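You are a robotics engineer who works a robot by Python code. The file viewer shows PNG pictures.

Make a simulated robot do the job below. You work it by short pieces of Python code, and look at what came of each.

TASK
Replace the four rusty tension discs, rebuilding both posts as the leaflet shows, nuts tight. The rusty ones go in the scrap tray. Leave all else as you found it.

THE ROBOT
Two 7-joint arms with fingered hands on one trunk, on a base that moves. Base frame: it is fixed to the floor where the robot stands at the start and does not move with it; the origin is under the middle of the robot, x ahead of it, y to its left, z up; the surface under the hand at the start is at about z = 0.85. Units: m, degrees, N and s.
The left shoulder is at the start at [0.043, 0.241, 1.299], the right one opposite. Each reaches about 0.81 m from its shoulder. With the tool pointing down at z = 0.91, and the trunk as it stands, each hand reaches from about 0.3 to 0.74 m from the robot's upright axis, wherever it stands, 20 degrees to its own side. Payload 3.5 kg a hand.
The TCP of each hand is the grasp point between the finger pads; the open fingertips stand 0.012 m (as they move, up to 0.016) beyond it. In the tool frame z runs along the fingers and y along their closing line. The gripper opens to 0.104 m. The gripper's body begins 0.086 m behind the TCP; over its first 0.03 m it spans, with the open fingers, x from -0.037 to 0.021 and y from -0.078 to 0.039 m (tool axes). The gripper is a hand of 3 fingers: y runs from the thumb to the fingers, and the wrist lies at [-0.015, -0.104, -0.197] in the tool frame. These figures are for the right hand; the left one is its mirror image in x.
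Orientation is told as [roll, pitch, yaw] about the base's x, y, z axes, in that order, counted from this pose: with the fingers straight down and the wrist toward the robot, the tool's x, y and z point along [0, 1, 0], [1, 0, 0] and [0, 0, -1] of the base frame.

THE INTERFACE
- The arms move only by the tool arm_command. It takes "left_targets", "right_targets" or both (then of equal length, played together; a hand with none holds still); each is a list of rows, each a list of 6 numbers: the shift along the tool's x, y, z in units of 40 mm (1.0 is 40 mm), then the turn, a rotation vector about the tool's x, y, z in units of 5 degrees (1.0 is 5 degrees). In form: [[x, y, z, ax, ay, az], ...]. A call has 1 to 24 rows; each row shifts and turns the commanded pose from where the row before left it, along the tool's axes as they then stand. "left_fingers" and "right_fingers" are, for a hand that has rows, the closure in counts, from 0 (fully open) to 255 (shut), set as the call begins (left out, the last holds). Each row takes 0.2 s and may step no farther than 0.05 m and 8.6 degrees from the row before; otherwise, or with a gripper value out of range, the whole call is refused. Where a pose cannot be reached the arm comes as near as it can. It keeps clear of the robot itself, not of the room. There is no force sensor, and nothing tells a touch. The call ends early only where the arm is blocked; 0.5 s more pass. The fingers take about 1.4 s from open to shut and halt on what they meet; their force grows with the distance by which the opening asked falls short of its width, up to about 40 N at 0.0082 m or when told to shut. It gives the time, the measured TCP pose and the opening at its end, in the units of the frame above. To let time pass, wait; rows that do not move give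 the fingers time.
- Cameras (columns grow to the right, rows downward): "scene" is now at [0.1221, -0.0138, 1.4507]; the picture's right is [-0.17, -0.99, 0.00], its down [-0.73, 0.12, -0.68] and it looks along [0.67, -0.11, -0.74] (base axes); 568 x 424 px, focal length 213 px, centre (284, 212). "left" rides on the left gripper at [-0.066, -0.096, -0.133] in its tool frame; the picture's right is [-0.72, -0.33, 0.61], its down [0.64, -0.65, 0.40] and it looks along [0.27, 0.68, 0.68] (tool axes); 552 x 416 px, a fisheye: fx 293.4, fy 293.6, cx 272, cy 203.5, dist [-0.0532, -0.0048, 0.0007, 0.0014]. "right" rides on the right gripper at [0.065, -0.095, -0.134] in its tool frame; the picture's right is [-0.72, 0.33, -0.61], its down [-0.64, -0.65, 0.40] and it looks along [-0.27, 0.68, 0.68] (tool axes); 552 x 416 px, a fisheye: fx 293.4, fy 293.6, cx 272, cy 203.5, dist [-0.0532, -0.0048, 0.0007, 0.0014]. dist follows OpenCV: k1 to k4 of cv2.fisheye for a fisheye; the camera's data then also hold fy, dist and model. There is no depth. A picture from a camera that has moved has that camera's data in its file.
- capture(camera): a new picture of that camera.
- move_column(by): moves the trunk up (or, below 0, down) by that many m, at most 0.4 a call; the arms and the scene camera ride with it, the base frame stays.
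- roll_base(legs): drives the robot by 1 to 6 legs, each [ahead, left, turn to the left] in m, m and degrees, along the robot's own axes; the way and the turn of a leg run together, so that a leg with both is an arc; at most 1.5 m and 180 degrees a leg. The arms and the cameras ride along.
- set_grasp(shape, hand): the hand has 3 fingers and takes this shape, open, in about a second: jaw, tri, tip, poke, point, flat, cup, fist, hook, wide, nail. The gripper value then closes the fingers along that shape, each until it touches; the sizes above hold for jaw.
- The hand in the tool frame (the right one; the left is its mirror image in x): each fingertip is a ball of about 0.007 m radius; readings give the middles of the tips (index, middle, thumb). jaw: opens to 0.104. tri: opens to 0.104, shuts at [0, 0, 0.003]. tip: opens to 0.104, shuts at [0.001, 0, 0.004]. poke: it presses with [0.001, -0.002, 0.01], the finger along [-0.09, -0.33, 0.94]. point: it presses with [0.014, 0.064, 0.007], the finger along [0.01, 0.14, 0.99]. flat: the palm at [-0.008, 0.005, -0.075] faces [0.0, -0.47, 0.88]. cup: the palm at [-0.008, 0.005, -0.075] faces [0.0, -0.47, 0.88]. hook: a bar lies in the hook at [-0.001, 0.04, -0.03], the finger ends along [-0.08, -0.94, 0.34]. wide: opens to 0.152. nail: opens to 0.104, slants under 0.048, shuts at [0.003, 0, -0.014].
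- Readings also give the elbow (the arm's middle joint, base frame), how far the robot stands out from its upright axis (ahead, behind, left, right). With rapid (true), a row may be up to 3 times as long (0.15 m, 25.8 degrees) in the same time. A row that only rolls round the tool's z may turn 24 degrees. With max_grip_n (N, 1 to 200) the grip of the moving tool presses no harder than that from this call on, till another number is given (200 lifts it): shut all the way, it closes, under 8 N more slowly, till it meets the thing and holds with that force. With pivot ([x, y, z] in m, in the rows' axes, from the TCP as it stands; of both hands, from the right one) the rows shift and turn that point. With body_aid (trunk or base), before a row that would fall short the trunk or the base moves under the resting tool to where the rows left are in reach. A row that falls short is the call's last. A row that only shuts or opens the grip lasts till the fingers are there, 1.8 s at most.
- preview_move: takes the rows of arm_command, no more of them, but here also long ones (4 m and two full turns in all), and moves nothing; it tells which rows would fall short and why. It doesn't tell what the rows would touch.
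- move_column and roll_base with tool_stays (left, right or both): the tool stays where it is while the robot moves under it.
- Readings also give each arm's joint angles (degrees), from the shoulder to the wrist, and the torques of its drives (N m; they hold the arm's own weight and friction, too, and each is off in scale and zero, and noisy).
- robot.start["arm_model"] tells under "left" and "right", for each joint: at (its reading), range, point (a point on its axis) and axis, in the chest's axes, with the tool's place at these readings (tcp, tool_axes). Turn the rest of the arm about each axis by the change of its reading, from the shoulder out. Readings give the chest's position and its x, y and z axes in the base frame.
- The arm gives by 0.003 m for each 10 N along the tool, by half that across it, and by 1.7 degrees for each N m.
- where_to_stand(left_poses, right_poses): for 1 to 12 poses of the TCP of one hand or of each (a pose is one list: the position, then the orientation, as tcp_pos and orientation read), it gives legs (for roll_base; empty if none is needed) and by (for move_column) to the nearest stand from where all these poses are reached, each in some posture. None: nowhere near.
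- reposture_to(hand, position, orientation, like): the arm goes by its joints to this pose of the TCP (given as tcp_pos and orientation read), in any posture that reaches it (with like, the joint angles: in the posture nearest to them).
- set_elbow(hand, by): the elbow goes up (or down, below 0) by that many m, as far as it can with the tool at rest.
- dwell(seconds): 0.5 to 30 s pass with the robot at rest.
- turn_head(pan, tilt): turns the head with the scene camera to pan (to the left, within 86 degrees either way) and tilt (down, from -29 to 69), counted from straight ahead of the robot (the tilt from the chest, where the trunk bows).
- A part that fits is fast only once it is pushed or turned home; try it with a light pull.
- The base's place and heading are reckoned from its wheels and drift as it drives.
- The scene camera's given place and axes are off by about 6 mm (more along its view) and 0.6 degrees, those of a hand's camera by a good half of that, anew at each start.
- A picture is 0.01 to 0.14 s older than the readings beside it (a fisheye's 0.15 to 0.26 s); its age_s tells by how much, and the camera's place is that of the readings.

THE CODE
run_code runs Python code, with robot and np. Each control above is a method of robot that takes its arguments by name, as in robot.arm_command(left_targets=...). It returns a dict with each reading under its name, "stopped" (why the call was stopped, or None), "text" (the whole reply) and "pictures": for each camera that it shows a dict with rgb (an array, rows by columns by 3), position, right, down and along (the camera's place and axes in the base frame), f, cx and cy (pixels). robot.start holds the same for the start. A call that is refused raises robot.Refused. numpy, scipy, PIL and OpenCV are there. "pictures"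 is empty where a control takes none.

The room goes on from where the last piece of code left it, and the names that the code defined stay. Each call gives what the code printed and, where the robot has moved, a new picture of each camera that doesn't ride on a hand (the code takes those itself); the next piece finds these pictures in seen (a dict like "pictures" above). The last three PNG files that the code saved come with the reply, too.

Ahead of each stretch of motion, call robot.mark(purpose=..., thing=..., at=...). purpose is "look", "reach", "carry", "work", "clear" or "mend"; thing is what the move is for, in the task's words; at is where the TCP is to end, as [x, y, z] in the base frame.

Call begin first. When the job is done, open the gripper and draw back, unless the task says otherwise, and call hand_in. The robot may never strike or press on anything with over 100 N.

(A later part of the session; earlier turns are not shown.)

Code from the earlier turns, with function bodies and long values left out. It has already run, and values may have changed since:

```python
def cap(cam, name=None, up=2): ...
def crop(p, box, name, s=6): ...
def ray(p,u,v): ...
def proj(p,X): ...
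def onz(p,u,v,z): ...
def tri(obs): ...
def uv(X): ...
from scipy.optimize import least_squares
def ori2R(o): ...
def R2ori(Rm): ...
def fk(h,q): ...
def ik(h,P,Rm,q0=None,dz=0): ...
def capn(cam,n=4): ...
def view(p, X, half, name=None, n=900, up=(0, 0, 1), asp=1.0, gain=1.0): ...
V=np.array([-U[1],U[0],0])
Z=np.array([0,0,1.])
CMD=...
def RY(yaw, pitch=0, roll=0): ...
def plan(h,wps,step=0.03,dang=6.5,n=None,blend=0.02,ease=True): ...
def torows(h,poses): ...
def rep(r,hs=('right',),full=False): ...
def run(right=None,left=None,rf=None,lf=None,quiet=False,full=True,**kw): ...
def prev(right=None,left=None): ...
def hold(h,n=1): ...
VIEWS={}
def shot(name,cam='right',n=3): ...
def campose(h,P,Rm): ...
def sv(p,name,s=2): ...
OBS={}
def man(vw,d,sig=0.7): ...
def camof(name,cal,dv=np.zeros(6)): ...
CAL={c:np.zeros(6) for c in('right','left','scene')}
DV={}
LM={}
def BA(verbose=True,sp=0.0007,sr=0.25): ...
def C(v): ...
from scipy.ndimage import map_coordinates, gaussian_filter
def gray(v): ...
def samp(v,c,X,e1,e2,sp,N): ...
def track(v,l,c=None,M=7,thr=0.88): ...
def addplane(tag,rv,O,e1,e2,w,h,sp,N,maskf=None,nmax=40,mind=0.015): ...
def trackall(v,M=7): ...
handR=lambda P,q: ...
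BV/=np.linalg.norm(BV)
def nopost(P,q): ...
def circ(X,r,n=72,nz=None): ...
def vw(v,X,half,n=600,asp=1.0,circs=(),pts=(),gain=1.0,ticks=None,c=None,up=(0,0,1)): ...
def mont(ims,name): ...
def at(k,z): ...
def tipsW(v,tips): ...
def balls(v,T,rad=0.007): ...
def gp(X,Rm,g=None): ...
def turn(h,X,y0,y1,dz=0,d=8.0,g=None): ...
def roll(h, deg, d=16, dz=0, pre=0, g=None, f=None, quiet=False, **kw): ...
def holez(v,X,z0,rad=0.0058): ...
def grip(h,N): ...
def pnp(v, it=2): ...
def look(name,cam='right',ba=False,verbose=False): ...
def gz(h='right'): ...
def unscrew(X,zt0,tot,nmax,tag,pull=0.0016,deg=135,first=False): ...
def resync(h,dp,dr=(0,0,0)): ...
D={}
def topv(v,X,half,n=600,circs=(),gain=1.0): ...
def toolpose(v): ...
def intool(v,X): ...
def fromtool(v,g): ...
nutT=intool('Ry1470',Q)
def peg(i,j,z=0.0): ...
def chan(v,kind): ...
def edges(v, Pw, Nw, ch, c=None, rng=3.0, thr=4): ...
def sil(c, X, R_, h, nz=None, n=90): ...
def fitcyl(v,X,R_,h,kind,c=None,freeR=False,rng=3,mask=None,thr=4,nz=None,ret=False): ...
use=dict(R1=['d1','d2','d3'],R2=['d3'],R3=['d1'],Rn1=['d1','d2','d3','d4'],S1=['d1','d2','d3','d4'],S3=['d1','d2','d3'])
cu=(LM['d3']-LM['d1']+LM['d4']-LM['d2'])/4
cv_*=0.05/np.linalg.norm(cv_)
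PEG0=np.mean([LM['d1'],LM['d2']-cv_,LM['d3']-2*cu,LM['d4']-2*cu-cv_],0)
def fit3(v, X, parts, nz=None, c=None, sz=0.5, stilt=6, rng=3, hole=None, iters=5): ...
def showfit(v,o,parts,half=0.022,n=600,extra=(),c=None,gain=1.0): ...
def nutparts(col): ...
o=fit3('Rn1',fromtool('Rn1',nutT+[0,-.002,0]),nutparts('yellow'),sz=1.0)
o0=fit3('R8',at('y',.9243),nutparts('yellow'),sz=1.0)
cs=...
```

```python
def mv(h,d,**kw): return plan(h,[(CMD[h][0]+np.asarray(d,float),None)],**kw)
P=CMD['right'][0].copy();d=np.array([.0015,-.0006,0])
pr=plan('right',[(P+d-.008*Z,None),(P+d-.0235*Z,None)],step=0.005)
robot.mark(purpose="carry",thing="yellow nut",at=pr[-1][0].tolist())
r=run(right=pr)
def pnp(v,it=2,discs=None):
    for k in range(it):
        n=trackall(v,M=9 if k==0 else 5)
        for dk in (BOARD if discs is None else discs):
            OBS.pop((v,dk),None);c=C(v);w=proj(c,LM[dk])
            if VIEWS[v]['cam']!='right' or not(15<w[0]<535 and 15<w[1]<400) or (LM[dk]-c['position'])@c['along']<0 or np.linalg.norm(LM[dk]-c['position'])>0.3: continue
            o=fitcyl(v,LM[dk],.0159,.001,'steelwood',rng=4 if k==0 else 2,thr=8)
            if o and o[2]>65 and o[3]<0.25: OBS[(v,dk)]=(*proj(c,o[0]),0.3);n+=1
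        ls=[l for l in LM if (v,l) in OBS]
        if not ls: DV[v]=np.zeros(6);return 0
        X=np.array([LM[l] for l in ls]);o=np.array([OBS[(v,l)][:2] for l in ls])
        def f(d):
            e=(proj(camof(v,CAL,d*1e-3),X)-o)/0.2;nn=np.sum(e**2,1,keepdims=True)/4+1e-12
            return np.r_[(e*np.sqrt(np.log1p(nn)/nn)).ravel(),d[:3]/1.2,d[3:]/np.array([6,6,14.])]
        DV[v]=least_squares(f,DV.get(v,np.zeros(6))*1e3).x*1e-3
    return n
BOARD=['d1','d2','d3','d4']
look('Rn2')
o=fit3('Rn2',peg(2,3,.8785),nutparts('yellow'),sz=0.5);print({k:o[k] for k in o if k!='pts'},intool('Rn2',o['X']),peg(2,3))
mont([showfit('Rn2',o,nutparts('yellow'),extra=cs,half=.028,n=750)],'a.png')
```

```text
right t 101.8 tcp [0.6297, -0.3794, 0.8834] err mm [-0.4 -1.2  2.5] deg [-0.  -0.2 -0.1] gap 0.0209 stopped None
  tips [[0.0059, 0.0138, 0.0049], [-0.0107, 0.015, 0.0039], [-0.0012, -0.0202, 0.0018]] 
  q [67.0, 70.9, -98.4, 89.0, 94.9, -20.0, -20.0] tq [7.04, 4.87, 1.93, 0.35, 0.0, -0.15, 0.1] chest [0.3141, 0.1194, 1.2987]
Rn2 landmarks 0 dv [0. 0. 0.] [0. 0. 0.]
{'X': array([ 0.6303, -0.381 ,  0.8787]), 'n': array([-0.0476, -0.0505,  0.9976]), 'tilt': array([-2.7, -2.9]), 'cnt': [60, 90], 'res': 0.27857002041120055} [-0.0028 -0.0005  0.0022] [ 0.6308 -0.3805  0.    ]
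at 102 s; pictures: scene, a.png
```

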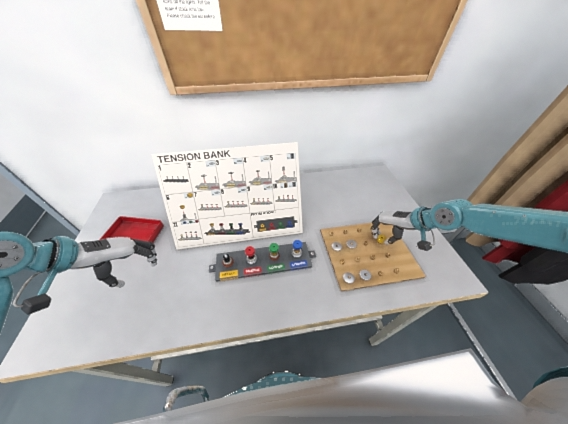

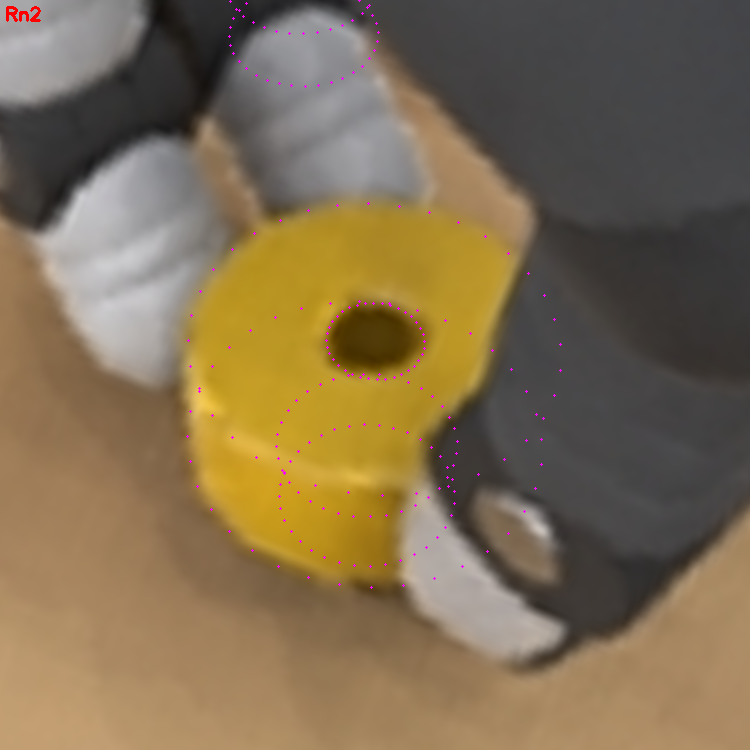

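```python
for dk in BOARD: print(dk,proj(C('Rn2'),LM[dk]),fitcyl('Rn2',LM[dk],.0159,.001,'steelwood',rng=4,thr=8),fitcyl('Rn2',LM[dk],.0159,.001,'steelwood',rng=4,thr=4))
mont([vw('Rn2',LM[k],0.025,n=375,circs=[(LM[k],.016)]) for k in BOARD],'a.png')
```

```text
d1 [ 28.5765 100.9431] (array([ 0.5674, -0.2095,  0.8676]), 0.0159, 86, 0.435347186483747) (array([ 0.5674, -0.2095,  0.8676]), 0.0159, 86, 0.435347186483747)
d2 [ 34.0335 165.9188] (array([ 0.5538, -0.2567,  0.869 ]), 0.0159, 86, 0.352976449505112) (array([ 0.5538, -0.2567,  0.869 ]), 0.0159, 86, 0.352976449505112)
d3 [165.0568  84.7734] (array([ 0.6688, -0.2386,  0.8673]), 0.0159, 86, 0.4540023940862099) (array([ 0.6688, -0.2386,  0.8673]), 0.0159, 86, 0.4540023940862099)
d4 [188.4128 135.0098] (array([ 0.6563, -0.2854,  0.8682]), 0.0159, 86, 0.43362304803346696) (array([ 0.6563, -0.2854,  0.8682]), 0.0159, 86, 0.43362304803346696)
at 102 s; pictures: a.png
```

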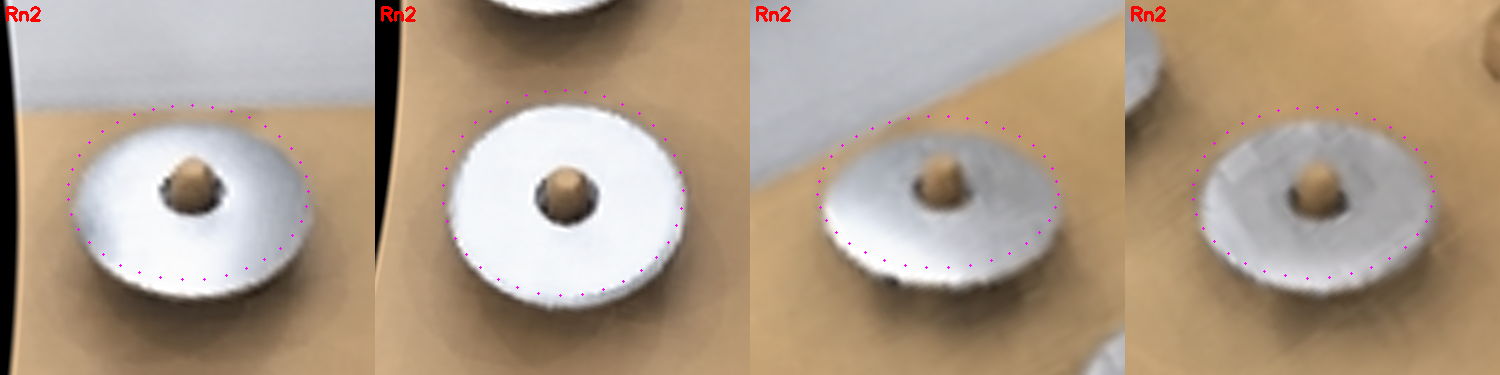

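```python
def pnp(v,it=2,discs=None):
    for k in range(it):
        n=trackall(v,M=9 if k==0 else 5)
        for dk in (BOARD if discs is None else discs):
            OBS.pop((v,dk),None);c=C(v);w=proj(c,LM[dk])
            if VIEWS[v]['cam']!='right' or not(15<w[0]<535 and 15<w[1]<400) or (LM[dk]-c['position'])@c['along']<0 or np.linalg.norm(LM[dk]-c['position'])>0.3: continue
            o=fitcyl(v,LM[dk],.0159,.001,'steelwood',rng=5 if k==0 else 2,thr=8,freeR=True)
            if o and o[2]>65 and o[3]<0.4 and abs(o[1]-.0159)<.0007: OBS[(v,dk)]=(*proj(c,o[0]),0.3);n+=1
        ls=[l for l in LM if (v,l) in OBS]
        if not ls: DV[v]=np.zeros(6);return 0
        X=np.array([LM[l] for l in ls]);o=np.array([OBS[(v,l)][:2] for l in ls])
        def f(d):
            e=(proj(camof(v,CAL,d*1e-3),X)-o)/0.2;nn=np.sum(e**2,1,keepdims=True)/4+1e-12
            return np.r_[(e*np.sqrt(np.log1p(nn)/nn)).ravel(),d[:3]/1.5,d[3:]/np.array([6,6,14.])]
        def f0(d): return np.r_[((proj(camof(v,CAL,d*1e-3),X)-o)/0.5).ravel(),d[:3]/1.5,d[3:]/np.array([6,6,14.])]
        DV[v]=least_squares(f,least_squares(f0,np.zeros(6),loss='soft_l1').x).x*1e-3
    return n
print(pnp('Rn2'),DV['Rn2'])
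def nutparts(col): return [dict(R=.0138,h=.0118,dz=-.0002,kind=col,thr=10),dict(R=.0037,kind='dark',thr=8)]
def so(o): return {k:o[k] for k in o if k!='pts'}
print(holez('Rn2',peg(2,3),.88))
o=fit3('Rn2',peg(2,3,.8795),nutparts('yellow'),sz=1);print(so(o),intool('Rn2',o['X']),peg(2,3))
```

```text
6 [-0.0006  0.0006  0.0022  0.0023 -0.0024 -0.0008]
(array([ 0.6308, -0.3807,  0.88  ]), array([265.706 , 266.6982]))
{'X': array([ 0.6307, -0.3808,  0.8798]), 'n': array([-0.0302, -0.026 ,  0.9992]), 'tilt': array([-1.7, -1.5]), 'cnt': [60, 90], 'res': 0.3363715820702649} [-0.0034  0.0003  0.0032] [ 0.6308 -0.3805  0.    ]
at 102 s; pictures: none, as the robot has not moved
```

```python
def chain(h,*segs):
    # segs: functions returning poses, evaluated one after another
    sv_=[CMD[h][0].copy(),CMD[h][1].copy()];out=[]
    for s in segs:
        out+=s();CMD[h]=[out[-1][0].copy(),out[-1][1].copy()]
    CMD[h]=sv_;return out
PY=LM['y'].copy();PG=LM['g'].copy()
cs=[(at(PY,z),.0085) for z in(.885,.9115)]+[(at(PY,.884),.012),(at(PY,.879),.016),(at(PY,.874),.016)]
mont([vw('Ln1',at(PY,.895),0.022,n=450,asp=1.6,circs=cs,pts=[at(PY,.921)],gain=1.3),vw('R3',at(PY,.885),0.022,n=450,asp=1.6,circs=cs),vw('Ry1470',at(PY,.885),0.022,n=450,asp=1.6,circs=cs)],'a.png')
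robot.mark(purpose="clear",thing="yellow nut",at=(CMD['right'][0]+.03*Z).tolist())
r=run(right=hold('right',2)+mv('right',.03*Z,step=.012,ease=False),rf=160,quiet=True)
look('Rn3')
print(holez('Rn3',peg(2,3),.879))
resync('right',DV['Rn3'][:3]*.5)
tgt=gp(at(PY,.904),RY(30))
pr=plan('right',[(CMD['right'][0]+.065*Z+.04*BV,None),(at(tgt[0],.975),RY(30)),(at(tgt[0],.93),None)],step=.04,blend=.04)
pr=chain('right',lambda:pr,lambda:plan('right',[tgt],step=.01,ease=False))
robot.mark(purpose="reach",thing="black spring",at=tgt[0].tolist())
r=run(right=pr,rf=165)
look('Rs1');look('Ls1','left')
T=tipsW('Rs1',r['right_fingertips']);print(intool('Rs1',at(PY,.904)))
mont([vw(v,at(PY,.9),0.035,n=750,circs=cs+balls(v,T),gain=1.2) for v in('Rs1','Ls1')],'b.png')
```

```text
Rn3 landmarks 8 dv [-2.5  0.5 -2.2] [-0.05 -0.03 -0.03]
(array([ 0.6306, -0.3811,  0.8804]), array([244.8892, 274.6517]))
right t 108.4 tcp [0.7584, 0.0965, 0.9098] err mm [2.1 0.6 2.3] deg [-0.1  0.1 -0.1] gap 0.0353 stopped None
  tips [[0.0061, 0.026, 0.0047], [-0.011, 0.0249, 0.0039], [0.0002, -0.0257, 0.0034]] 
  q [67.4, 4.1, -94.8, 84.0, 31.0, -61.7, 64.4] tq [11.8, -2.07, 3.53, 2.29, -0.33, 0.18, 0.12] chest [0.3143, 0.1189, 1.2991]
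Rs1 landmarks 26 dv [1.9 0.7 4.6] [-0.02  0.01 -0.12]
Ls1 landmarks 39 dv [-0.4  0.3  0.2] [-0.03 -0.02  0.26]
[-0.0017 -0.001   0.0081]
at 108 s; pictures: scene, a.png, b.png
```

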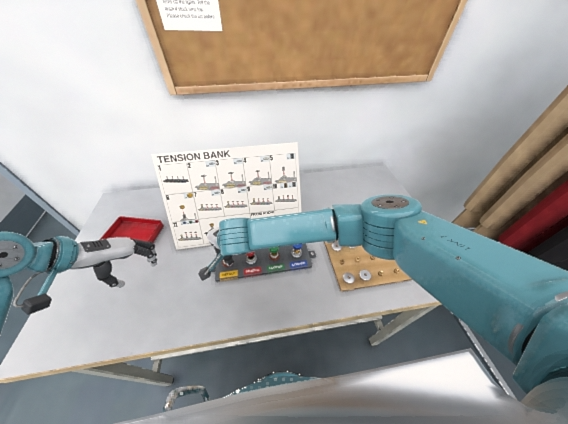

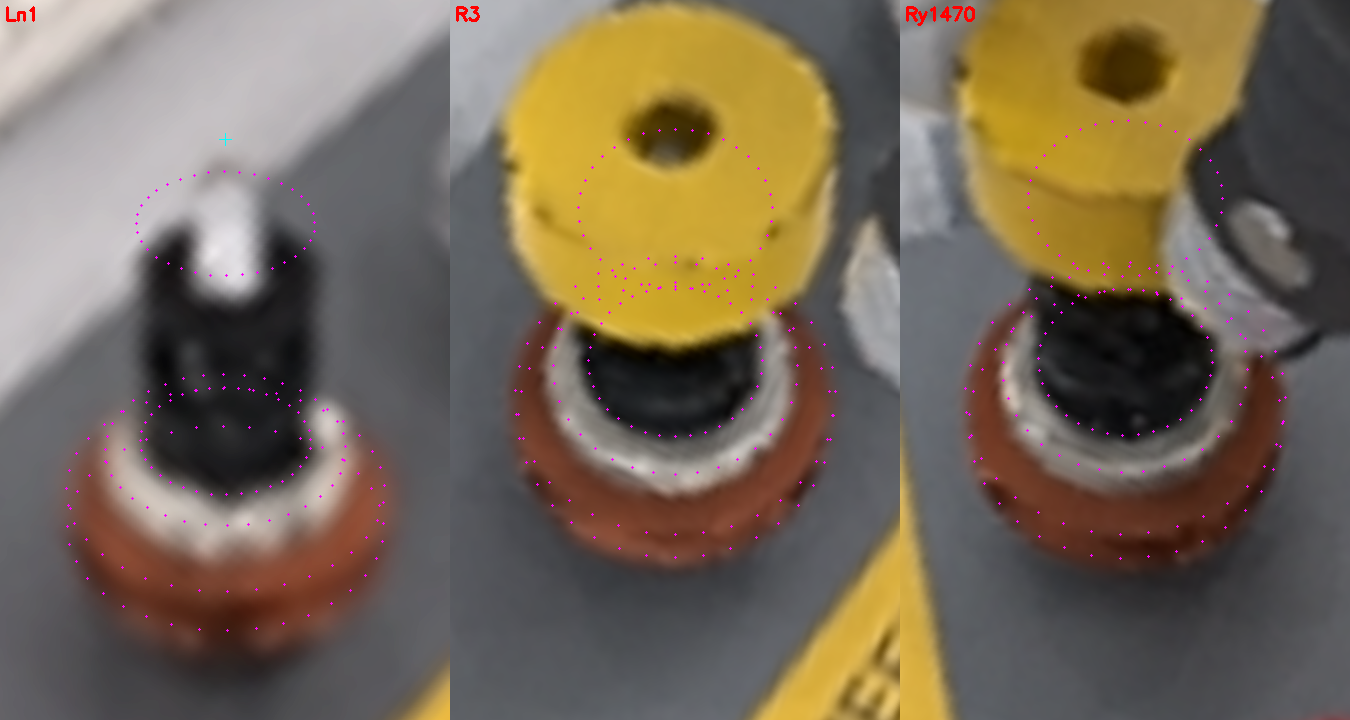

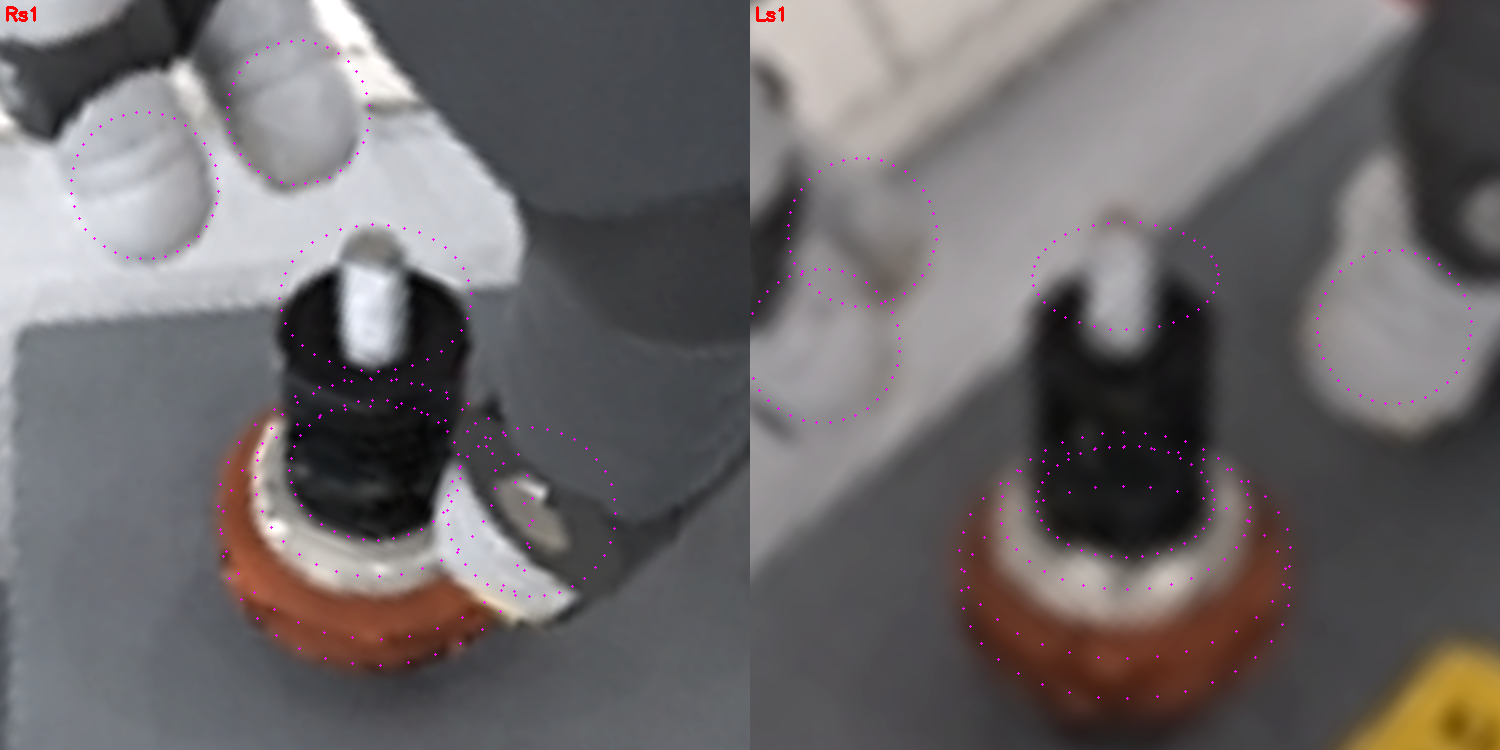

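```python
resync('right',[0.0013,0.0003,0.0015])
r=run(right=mv('right',-.0075*Z-0.001*CMD['right'][1][:,1],step=.004,ease=False),rf=185,quiet=True)
r=run(right=hold('right'),rf=255,max_grip_n=6)
look('Rs2');look('Ls2','left')
T=tipsW('Rs2',r['right_fingertips']);print(intool('Rs2',at(PY,.907)))
cs=[(at(PY,z),.0085) for z in(.8845,.907)]
mont([vw(v,at(PY,.9),0.03,n=750,circs=cs+balls(v,T),gain=1.3) for v in('Rs2','Ls2')],'b.png')
```

```text
right t 110.3 tcp [0.7557, 0.0946, 0.9024] err mm [-0.9 -1.3  0.9] deg [-0.1 -0.  -0.1] gap 0.0103 stopped None
  tips [[0.0064, 0.013, 0.0036], [-0.0109, 0.0084, 0.0037], [-0.0003, -0.017, 0.0031]] 
  q [66.6, 4.0, -95.1, 83.1, 30.1, -60.8, 64.5] tq [12.19, -2.06, 3.53, 2.04, -0.16, 0.23, 0.02] chest [0.3143, 0.1189, 1.2991]
Rs2 landmarks 27 dv [ 1.  -0.2  0.2] [-0.03 -0.05 -0.13]
Ls2 landmarks 37 dv [-0.5  0.4  0.2] [-0.04 -0.02  0.27]
[-0.001  -0.0002 -0.0053]
at 110 s; pictures: scene, b.png
```

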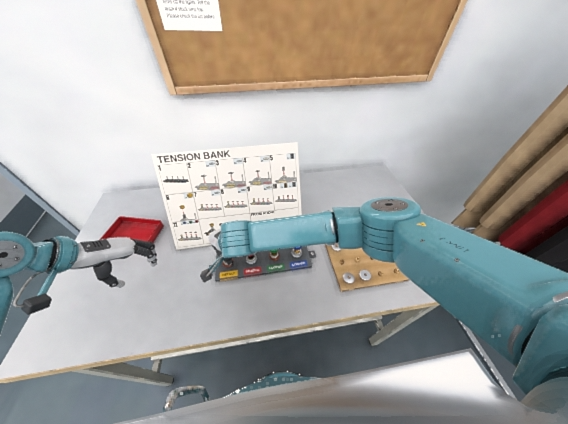

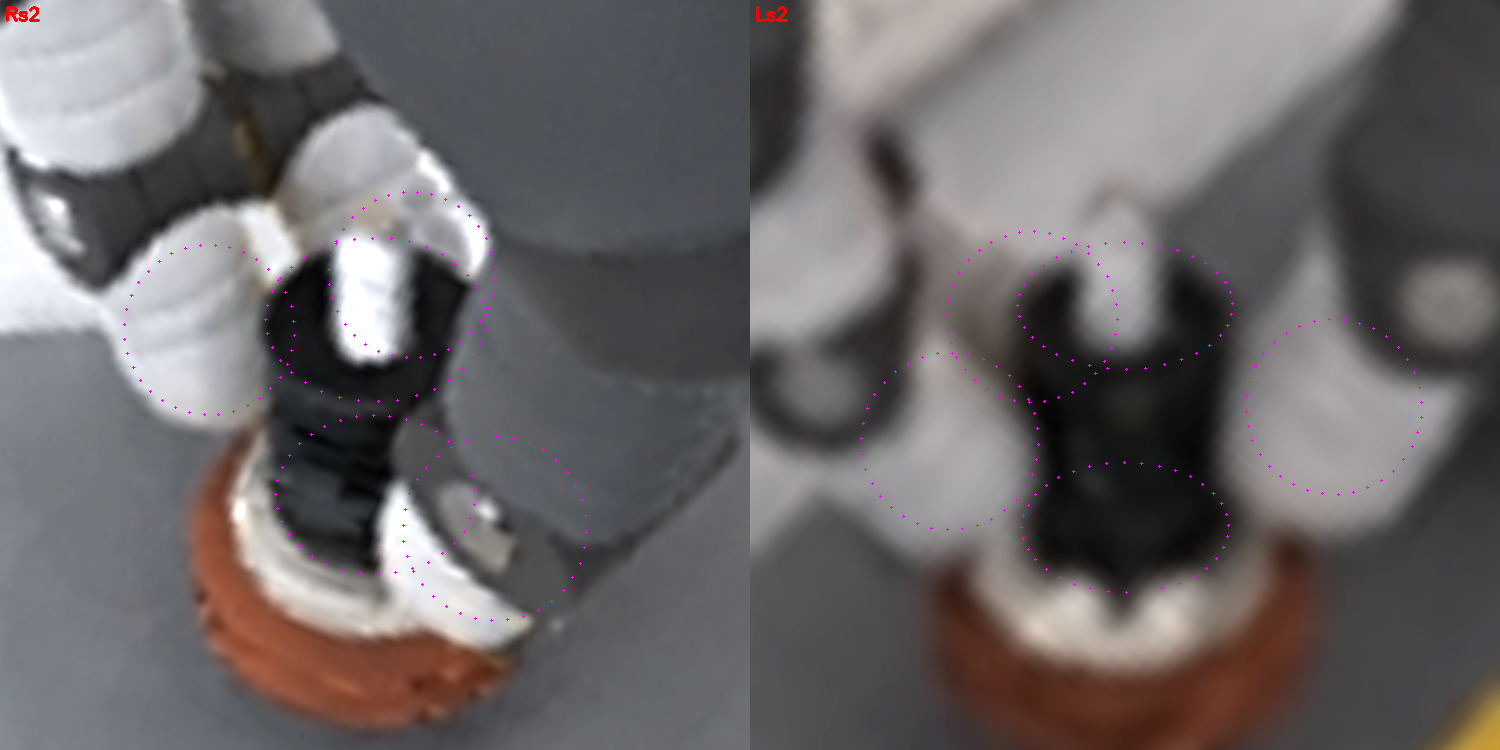

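```python
sprT=intool('Rs2',at(PY,.907))
def carry(h,up,tgt,zmid,step=.04,upstep=.01,down=0.02):
    P,Rm=CMD[h];P=P.copy()
    return chain(h,lambda:plan(h,[(P+up*Z,None)],step=upstep,ease=False),
       lambda:plan(h,[(at(P,max(zmid,P[2]+up+.005)),Rm),(at(tgt[0],max(zmid if tgt[0][2]>zmid-.05 else zmid-.02,tgt[0][2]+down)),tgt[1]),tgt],step=step,blend=.035))
tgt=gp(peg(0,3,.906),RY(30),sprT)
pr=carry('right',.04,tgt,.965)
robot.mark(purpose="carry",thing="black spring",at=tgt[0].tolist())
r=run(right=pr)
look('Rs3');look('Ls3','left')
def pegc(i,j): return [(peg(i,j,.866),.0065),(peg(i,j,.858),.0065)]
cs=[(fromtool('Rs3',sprT),.0085),(fromtool('Rs3',sprT+[0,0,.0225]),.0085)]+pegc(0,3)
mont([vw('Rs3',peg(0,3,.885),0.03,n=750,circs=cs,gain=1.3),vw('Ls3',at(PY,.89),0.03,n=750,gain=1.2)],'a.png');sv(VIEWS['Rs3'],'b.png')
print(fromtool('Rs3',sprT),peg(0,3))
```

```text
right t 115.2 tcp [0.5265, -0.3474, 0.9027] err mm [-0.3  2.9  2. ] deg [-0.1 -0.  -0.1] gap 0.012 stopped None
  tips [[0.006, 0.012, 0.0042], [-0.011, 0.0104, 0.0042], [-0.0005, -0.0147, 0.0034]] 
  q [65.0, 88.4, -102.7, 112.3, 68.5, -15.6, 2.8] tq [4.27, 4.88, 2.93, 0.82, 0.06, 0.47, 0.1] chest [0.3146, 0.1184, 1.3001]
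Rs3 landmarks 6 dv [1.8 4.  2.5] [ 0.27  0.09 -0.07]
Ls3 landmarks 42 dv [-0.3  0.3  0.2] [-0.03  0.    0.26]
[ 0.5286 -0.3474  0.9085] [ 0.5268 -0.3514  0.    ]
at 115 s; pictures: scene, a.png, b.png
```

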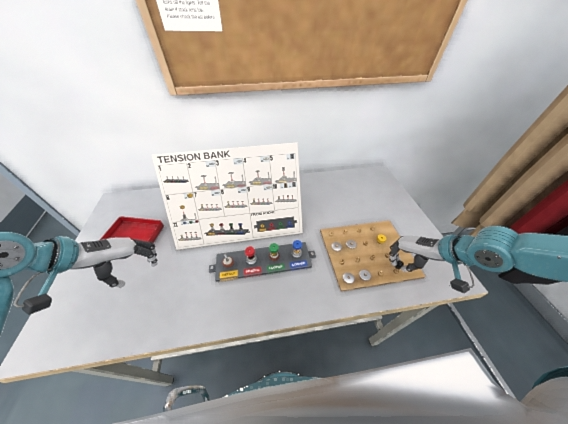

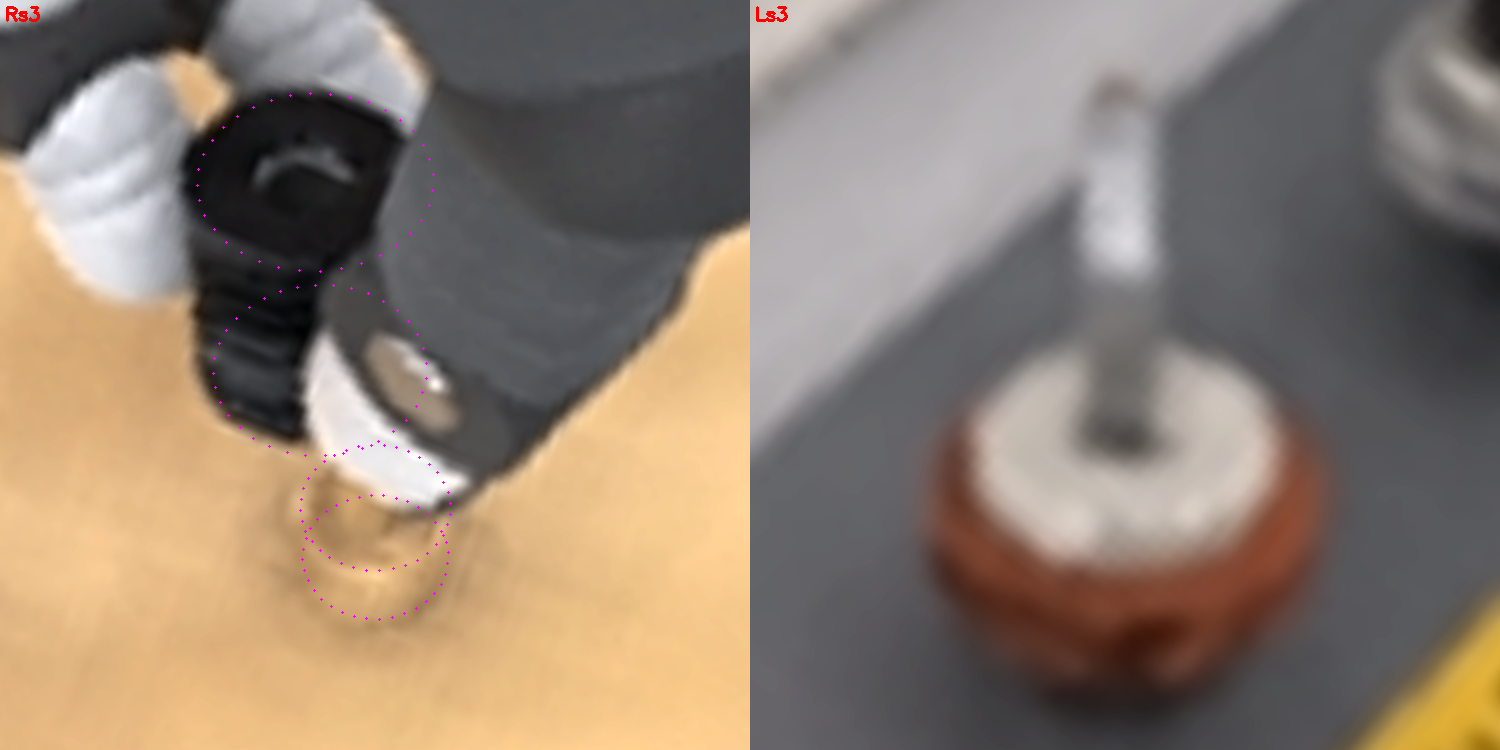

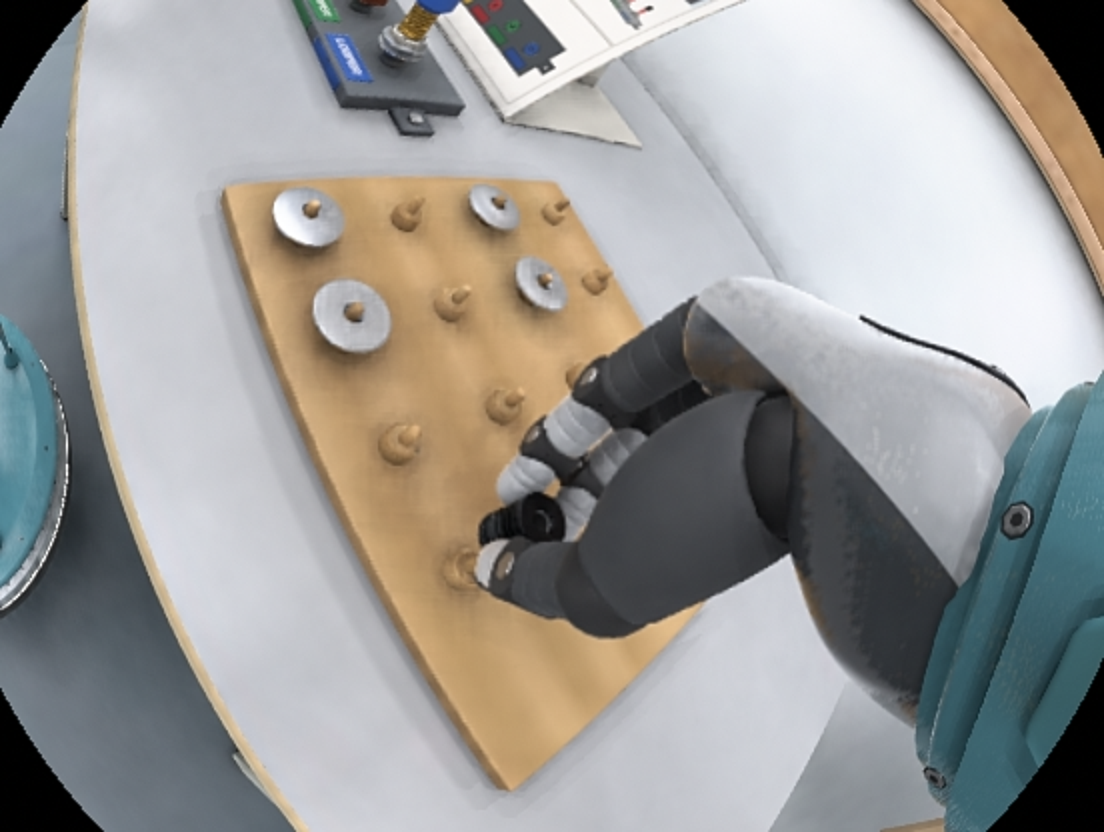

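```python
def sprparts(kind='dark',h=.0225): return [dict(R=.0086,h=h,kind=kind,thr=12)]
o=fit3('Rs1',at(PY,.907),sprparts(),sz=.3,stilt=3);print(so(o))
o=fit3('Rs2',at(PY,.907),sprparts(),sz=.3,stilt=3);print(so(o))
o=fit3('Rs3',fromtool('Rs3',sprT)+.001*V,sprparts(),sz=.3,stilt=3);print(so(o),intool('Rs3',o['X']))
B=o['X']-.0225*o['n'];print(B,peg(0,3)-B)
mont([showfit('Rs3',o,sprparts(),extra=pegc(0,3),half=.028,n=750,gain=1.4)],'a.png')
```

```text
{'X': array([0.757 , 0.0951, 0.907 ]), 'n': array([-0.0576,  0.0125,  0.9983]), 'tilt': array([-3.3,  0.7]), 'cnt': [72], 'res': 0.14690064639053887}
{'X': array([0.757 , 0.0951, 0.907 ]), 'n': array([-0.0439,  0.0167,  0.9989]), 'tilt': array([-2.5,  1. ]), 'cnt': [56], 'res': 0.14733653966733837}
{'X': array([ 0.5292, -0.3464,  0.9084]), 'n': array([-0.0508,  0.0154,  0.9986]), 'tilt': array([-2.9,  0.9]), 'cnt': [65], 'res': 0.15814761478197342} [-0.0002  0.0006 -0.0053]
[ 0.5304 -0.3468  0.8859] [-0.0035 -0.0046 -0.8859]
at 115 s; pictures: a.png
```

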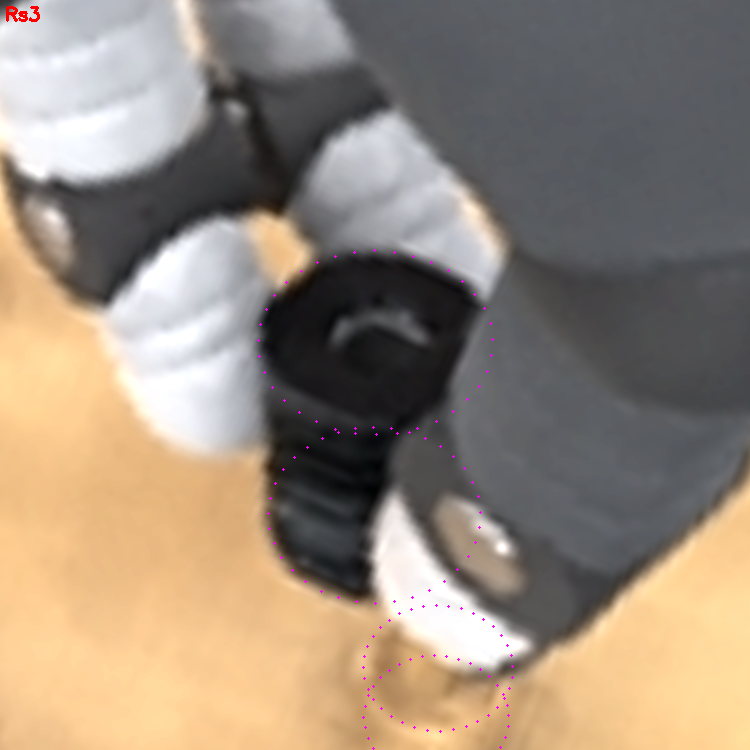

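```python
sprT=np.array([-0.0004,0.0002,-0.0053])
def err(v,g,X): 
    d=np.asarray(X)-fromtool(v,g);print(v,'part at',fromtool(v,g),'to target mm',(d*1e3).round(1));return d
d=err('Rs3',sprT,peg(0,3,.900))
r=run(right=mv('right',d,n=3))
look('Rs4');d=err('Rs4',sprT,peg(0,3,.8885))
```

```text
Rs3 part at [ 0.5289 -0.3467  0.9085] to target mm [-2.1 -4.6 -8.5]
right t 116.1 tcp [0.5229, -0.3556, 0.8931] err mm [-1.9 -0.7  0.9] deg [ 0.   0.  -0.1] gap 0.012 stopped None
  tips [[0.006, 0.012, 0.0042], [-0.011, 0.0104, 0.0042], [-0.0005, -0.0147, 0.0034]] 
  q [64.1, 87.8, -103.5, 110.0, 72.1, -13.6, -1.4] tq [4.35, 4.99, 2.98, 0.73, 0.27, 0.5, 0.06] chest [0.3146, 0.1183, 1.3001]
Rs4 landmarks 6 dv [0.9 2.1 0.9] [ 0.2   0.14 -0.11]
Rs4 part at [ 0.5259 -0.3532  0.8984] to target mm [ 0.9  1.8 -9.9]
at 116 s; pictures: scene
```

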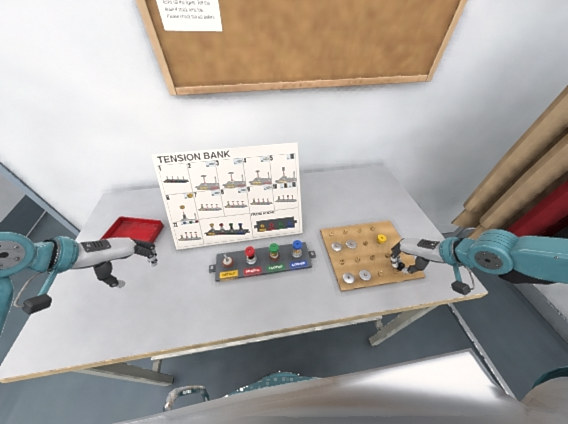

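```python
P=CMD['right'][0].copy();dd=np.array([d[0],d[1],0])*.85
r=run(right=[(P+dd-.001*Z,CMD['right'][1]),(P+dd-.004*Z,CMD['right'][1]),(P+dd-.0075*Z,CMD['right'][1]),(P+dd-.010*Z,CMD['right'][1])])
look('Rs5');d=err('Rs5',sprT,peg(0,3,.8885))
o=fit3('Rs5',fromtool('Rs5',sprT),sprparts(h=.0215),sz=.5,stilt=3);print(so(o),intool('Rs5',o['X']))
mont([showfit('Rs5',o,sprparts(h=.0215),extra=pegc(0,3),half=.028,n=750,gain=1.4)],'a.png')
```

```text
right t 117.2 tcp [0.525, -0.3537, 0.8829] err mm [-0.5 -0.3  0.7] deg [ 0.   0.  -0.1] gap 0.0119 stopped None
  tips [[0.0073, 0.0118, 0.0042], [-0.011, 0.0104, 0.0042], [0.0005, -0.0138, 0.0032]] 
  q [62.9, 86.4, -103.9, 108.6, 69.5, -12.1, 1.1] tq [4.27, 6.15, 2.9, 0.43, -0.04, 0.17, 0.07] chest [0.3146, 0.1186, 1.3002]
Rs5 landmarks 7 dv [-0.   0.9  0.4] [ 0.17  0.05 -0.16]
Rs5 part at [ 0.5258 -0.3528  0.888 ] to target mm [1.  1.5 0.5]
{'X': array([ 0.5265, -0.3527,  0.8881]), 'n': array([ 0.0147, -0.0823,  0.9965]), 'tilt': array([ 0.8, -4.7]), 'cnt': [63], 'res': 0.13944897479374124} [-0.0005  0.0009 -0.0055]
at 117 s; pictures: scene, a.png
```

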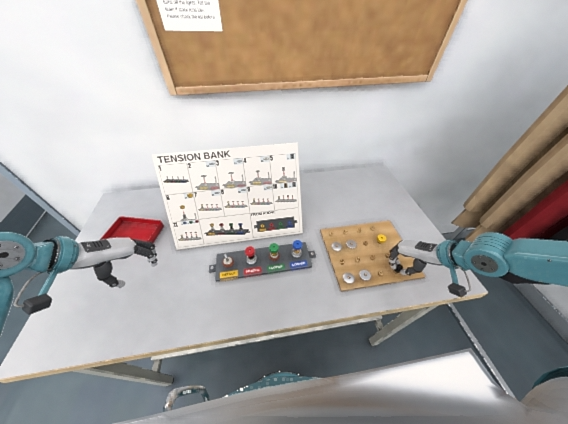

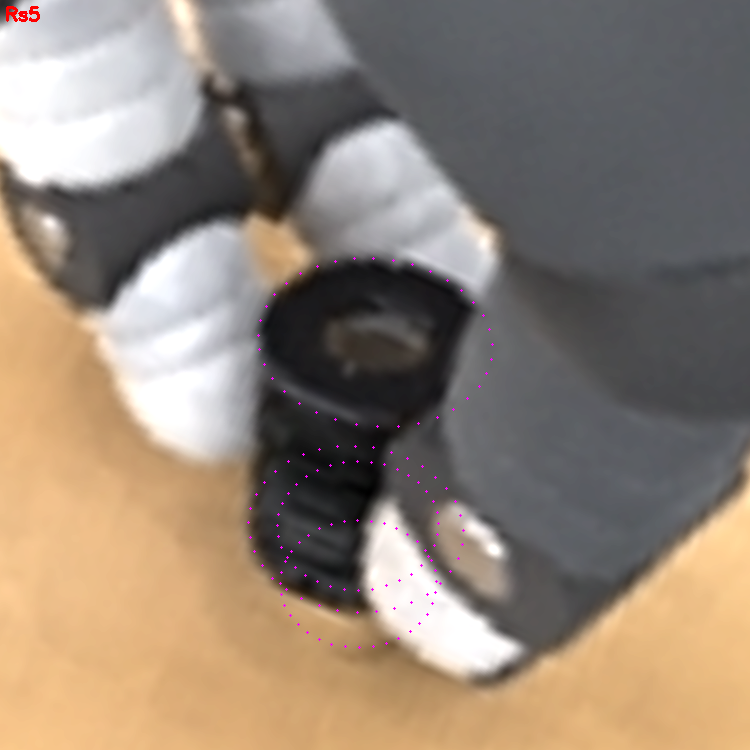

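```python
def settle(h,tgt,dz=0.004,n=3):
    # slow last millimetres from above
    f=np.array([.5,.85,1.]) if n==3 else np.linspace(0,1,n+1)[1:]
    return [(tgt[0]+Z*dz*(1-k),tgt[1]) for k in f]
def travel(h,up,tgt,zmid,step=.04,upstep=.012,down=0.02,pre=0):
    P,Rm=CMD[h];P=P.copy();t2=(tgt[0]+.005*Z,tgt[1])
    segs=[]
    if pre: segs.append(lambda:hold(h,pre))
    if up>0: segs.append(lambda:plan(h,[(P+up*Z,None)],step=upstep,ease=False))
    z1=max(zmid,P[2]+up+.005);z2=max(zmid if tgt[0][2]>zmid-.05 else zmid-.02,tgt[0][2]+down)
    segs+=[lambda:plan(h,[(at(P,z1),Rm),(at(tgt[0],z2),tgt[1]),t2],step=step,blend=.035),lambda:settle(h,tgt,.005)]
    return chain(h,*segs)
robot.mark(purpose="clear",thing="black spring",at=(CMD['right'][0]+.03*Z).tolist())
r=run(right=hold('right',2)+mv('right',.028*Z,step=.012,ease=False),rf=182,quiet=True)
look('Rs6');a=vw('Rs6',peg(0,3,.88),0.025,n=500,circs=[(peg(0,3,.888),.0086),(peg(0,3,.8665),.0086)],gain=1.3)
GW=np.array([-0.002,0.0005,0.004])
tgt=gp(at(PY,.893),RY(30),GW)
robot.mark(purpose="reach",thing="white washer",at=tgt[0].tolist())
r=run(right=travel('right',0,tgt,.96))
look('Rw1');look('Lw1','left')
T=tipsW('Rw1',r['right_fingertips']);print(T,intool('Rw1',at(PY,.893)))
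cs=[(at(PY,z),.012) for z in(.884,.880)]+[(at(PY,.880),.016)]
mont([vw(v,at(PY,.885),0.03,n=750,circs=cs+balls(v,T,.006),gain=1.1) for v in('Rw1','Lw1')],'b.png');mont([a],'a.png')
```

```text
Rs6 landmarks 7 dv [-0.5  0.2 -2.5] [ 0.05  0.19 -0.13]
right t 123.8 tcp [0.7558, 0.0967, 0.8983] err mm [-0.8  0.2  1.3] deg [-0.   0.1 -0.1] gap 0.0283 stopped None
  tips [[0.0057, 0.0218, 0.0041], [-0.0104, 0.0226, 0.0042], [-0.0004, -0.023, 0.0025]] 
  q [66.0, 3.7, -95.4, 82.5, 29.7, -60.3, 64.7] tq [12.1, -2.32, 3.44, 1.98, -0.35, 0.17, 0.06] chest [0.3147, 0.1184, 1.3001]
Rw1 landmarks 27 dv [-0.4 -0.7  1.7] [-0.03 -0.02 -0.12]
Lw1 landmarks 38 dv [-0.3  0.4  0.2] [-0.05 -0.01  0.25]
[[0.7761 0.1065 0.8946]
 [0.7807 0.0911 0.8945]
 [0.734  0.0898 0.8962]] [-0.0014  0.001   0.0057]
at 124 s; pictures: scene, b.png, a.png
```

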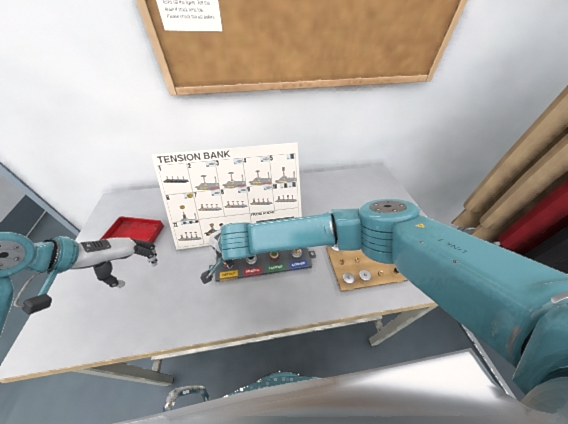

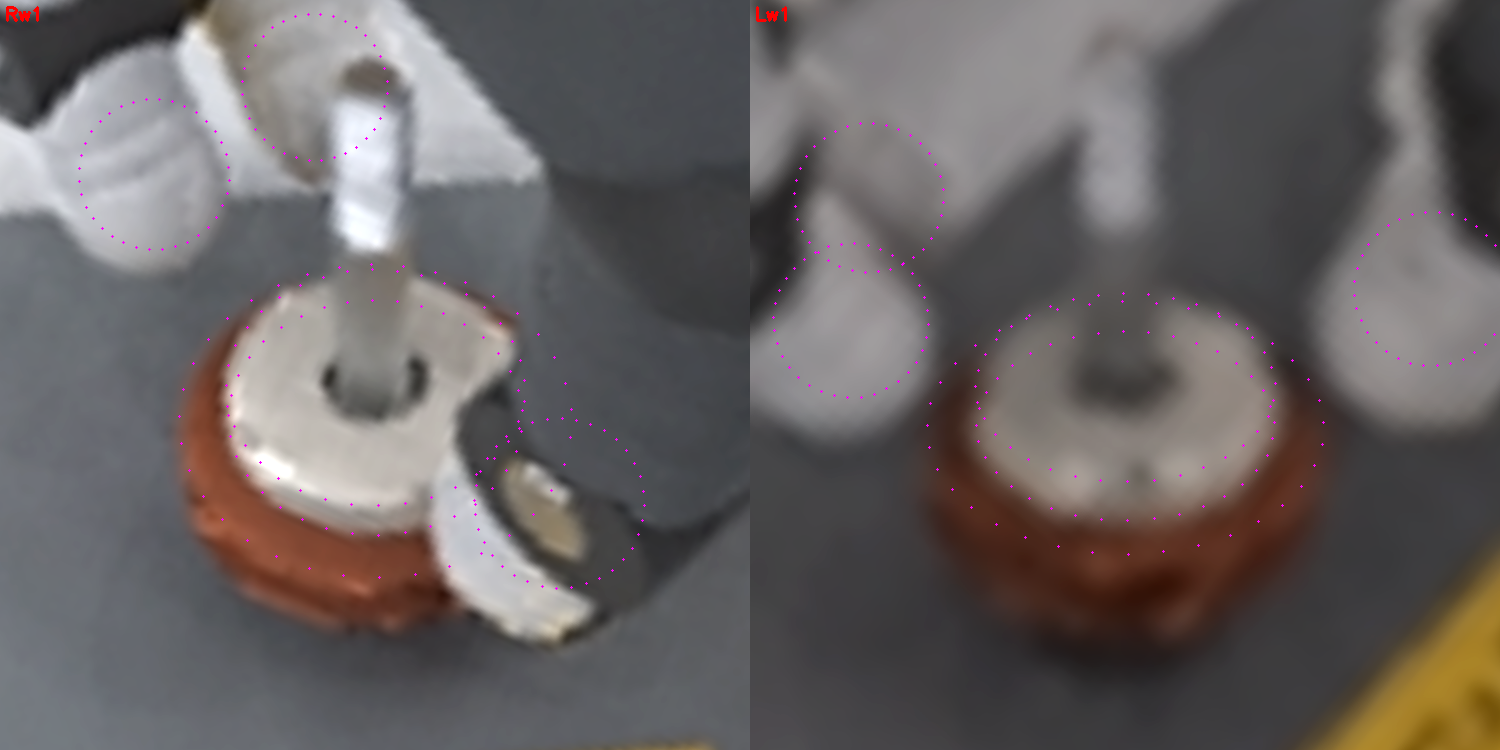

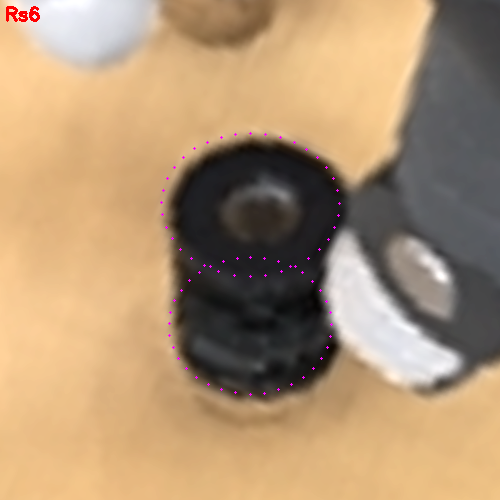

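```python
r=run(right=mv('right',-.007*Z+0.0005*CMD['right'][1][:,0],n=3),rf=190,quiet=True)
r=run(right=hold('right'),rf=255,max_grip_n=5)
look('Rw2');look('Lw2','left')
T=tipsW('Rw2',r['right_fingertips']);print(T,intool('Rw2',at(PY,.884)))
mont([vw(v,at(PY,.885),0.03,n=750,circs=cs+balls(v,T,.007),gain=1.1 if v[0]=='R' else 1.5) for v in('Rw2','Lw2')],'b.png')
```

```text
right t 125.9 tcp [0.7579, 0.097, 0.8913] err mm [1.4 0.  1.3] deg [-0.1 -0.  -0.1] gap 0.0186 stopped None
  tips [[0.006, 0.0147, 0.0044], [-0.0108, 0.0153, 0.0039], [-0.0001, -0.0169, 0.0032]] 
  q [65.3, 3.5, -95.6, 81.4, 29.0, -59.4, 64.6] tq [11.24, -1.7, 3.28, 1.99, -0.21, 0.03, 0.02] chest [0.3145, 0.1184, 1.3001]
Rw2 landmarks 28 dv [ 0.8 -0.5  0.6] [-0.02 -0.09 -0.1 ]
Lw2 landmarks 39 dv [-0.5  0.4  0.1] [-0.04 -0.03  0.28]
[[0.7702 0.1058 0.8862]
 [0.7748 0.0897 0.8867]
 [0.741  0.0923 0.8874]] [-0.0018 -0.0002  0.0066]
at 126 s; pictures: scene, b.png
```

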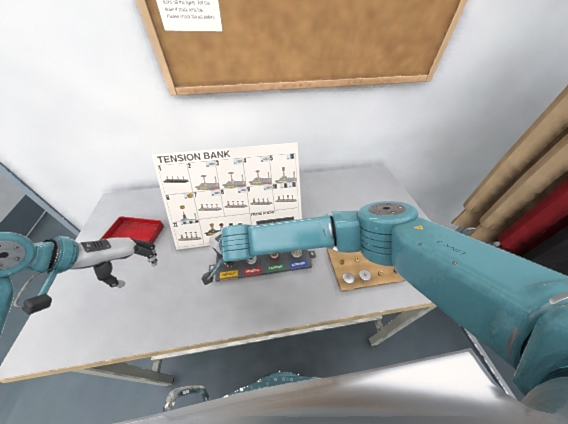

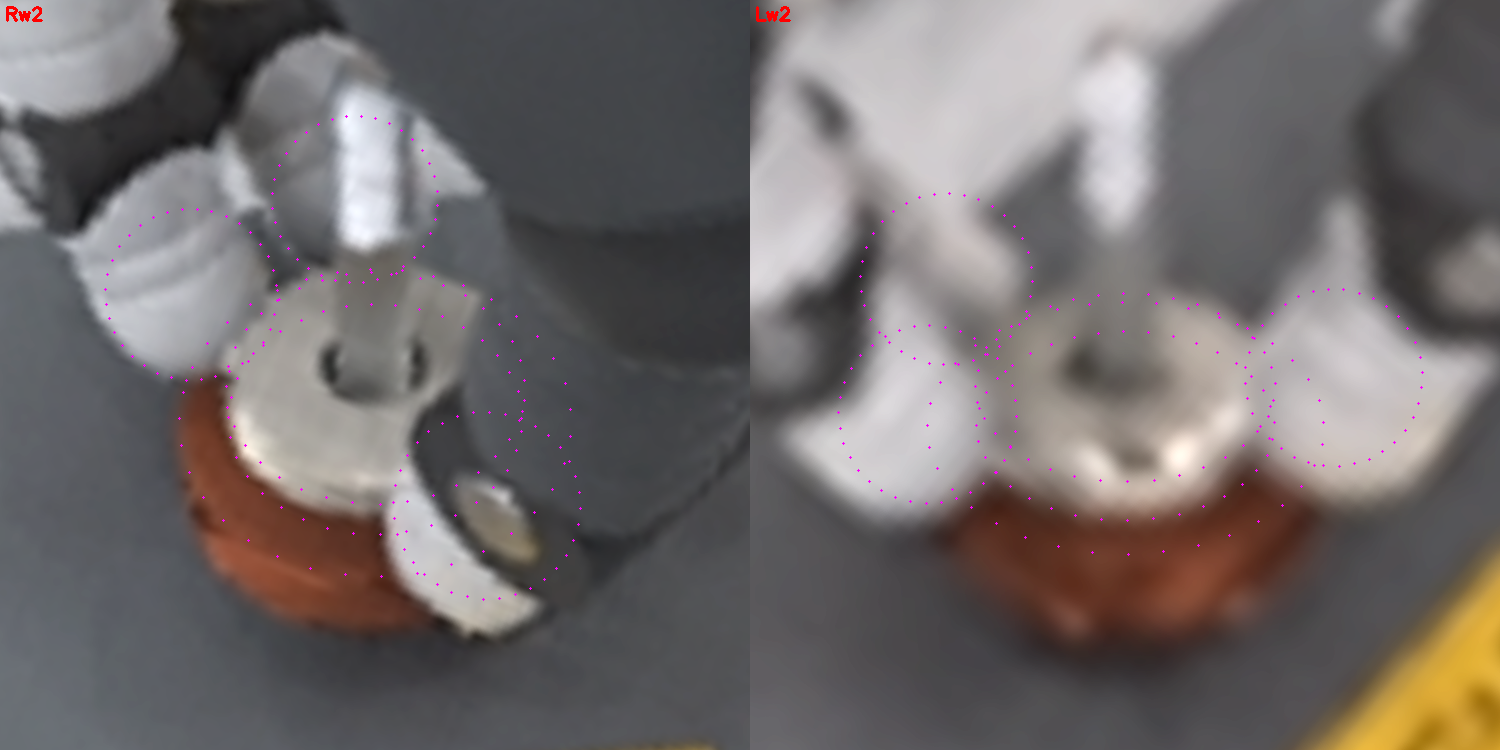

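```python
robot.mark(purpose="carry",thing="white washer",at=(CMD['right'][0]+.046*Z).tolist())
r=run(right=mv('right',.046*Z,step=.008))
look('Rw3');look('Lw3','left')
wT=intool('Rw2',at(PY,.8852));X=fromtool('Rw3',wT);print(X)
T=tipsW('Rw3',r['right_fingertips'])
cs=[(X,.012),(X-.004*Z,.012)]
mont([vw(v,X-.01*Z,0.03,n=750,circs=cs,gain=1.1 if v[0]=='R' else 1.3) for v in('Rw3','Lw3')],'b.png')
cs=[(at(PY,.880),.016),(at(PY,.873),.016)]
mont([vw(v,at(PY,.885),0.03,n=600,circs=cs,pts=[at(PY,.917)],gain=1.1 if v[0]=='R' else 1.3) for v in('Rw3','Lw3')],'a.png')
```

```text
right t 127.8 tcp [0.756, 0.0974, 0.9365] err mm [-0.5  0.4  0.5] deg [-0.1 -0.  -0.1] gap 0.0165 stopped None
  tips [[0.0072, 0.0154, 0.004], [-0.0108, 0.0153, 0.0039], [0.0001, -0.0167, 0.0025]] 
  q [70.0, 4.9, -93.5, 87.5, 33.4, -64.7, 64.4] tq [12.73, -1.22, 4.06, 1.71, -0.23, 0.14, 0.02] chest [0.3148, 0.1184, 1.2996]
Rw3 landmarks 22 dv [ 0.8 -0.7 -1.5] [ 0.01 -0.04 -0.12]
Lw3 landmarks 36 dv [-0.4  0.3  0.3] [-0.03 -0.02  0.26]
[0.7575 0.0944 0.9291]
at 128 s; pictures: scene, b.png, a.png
```

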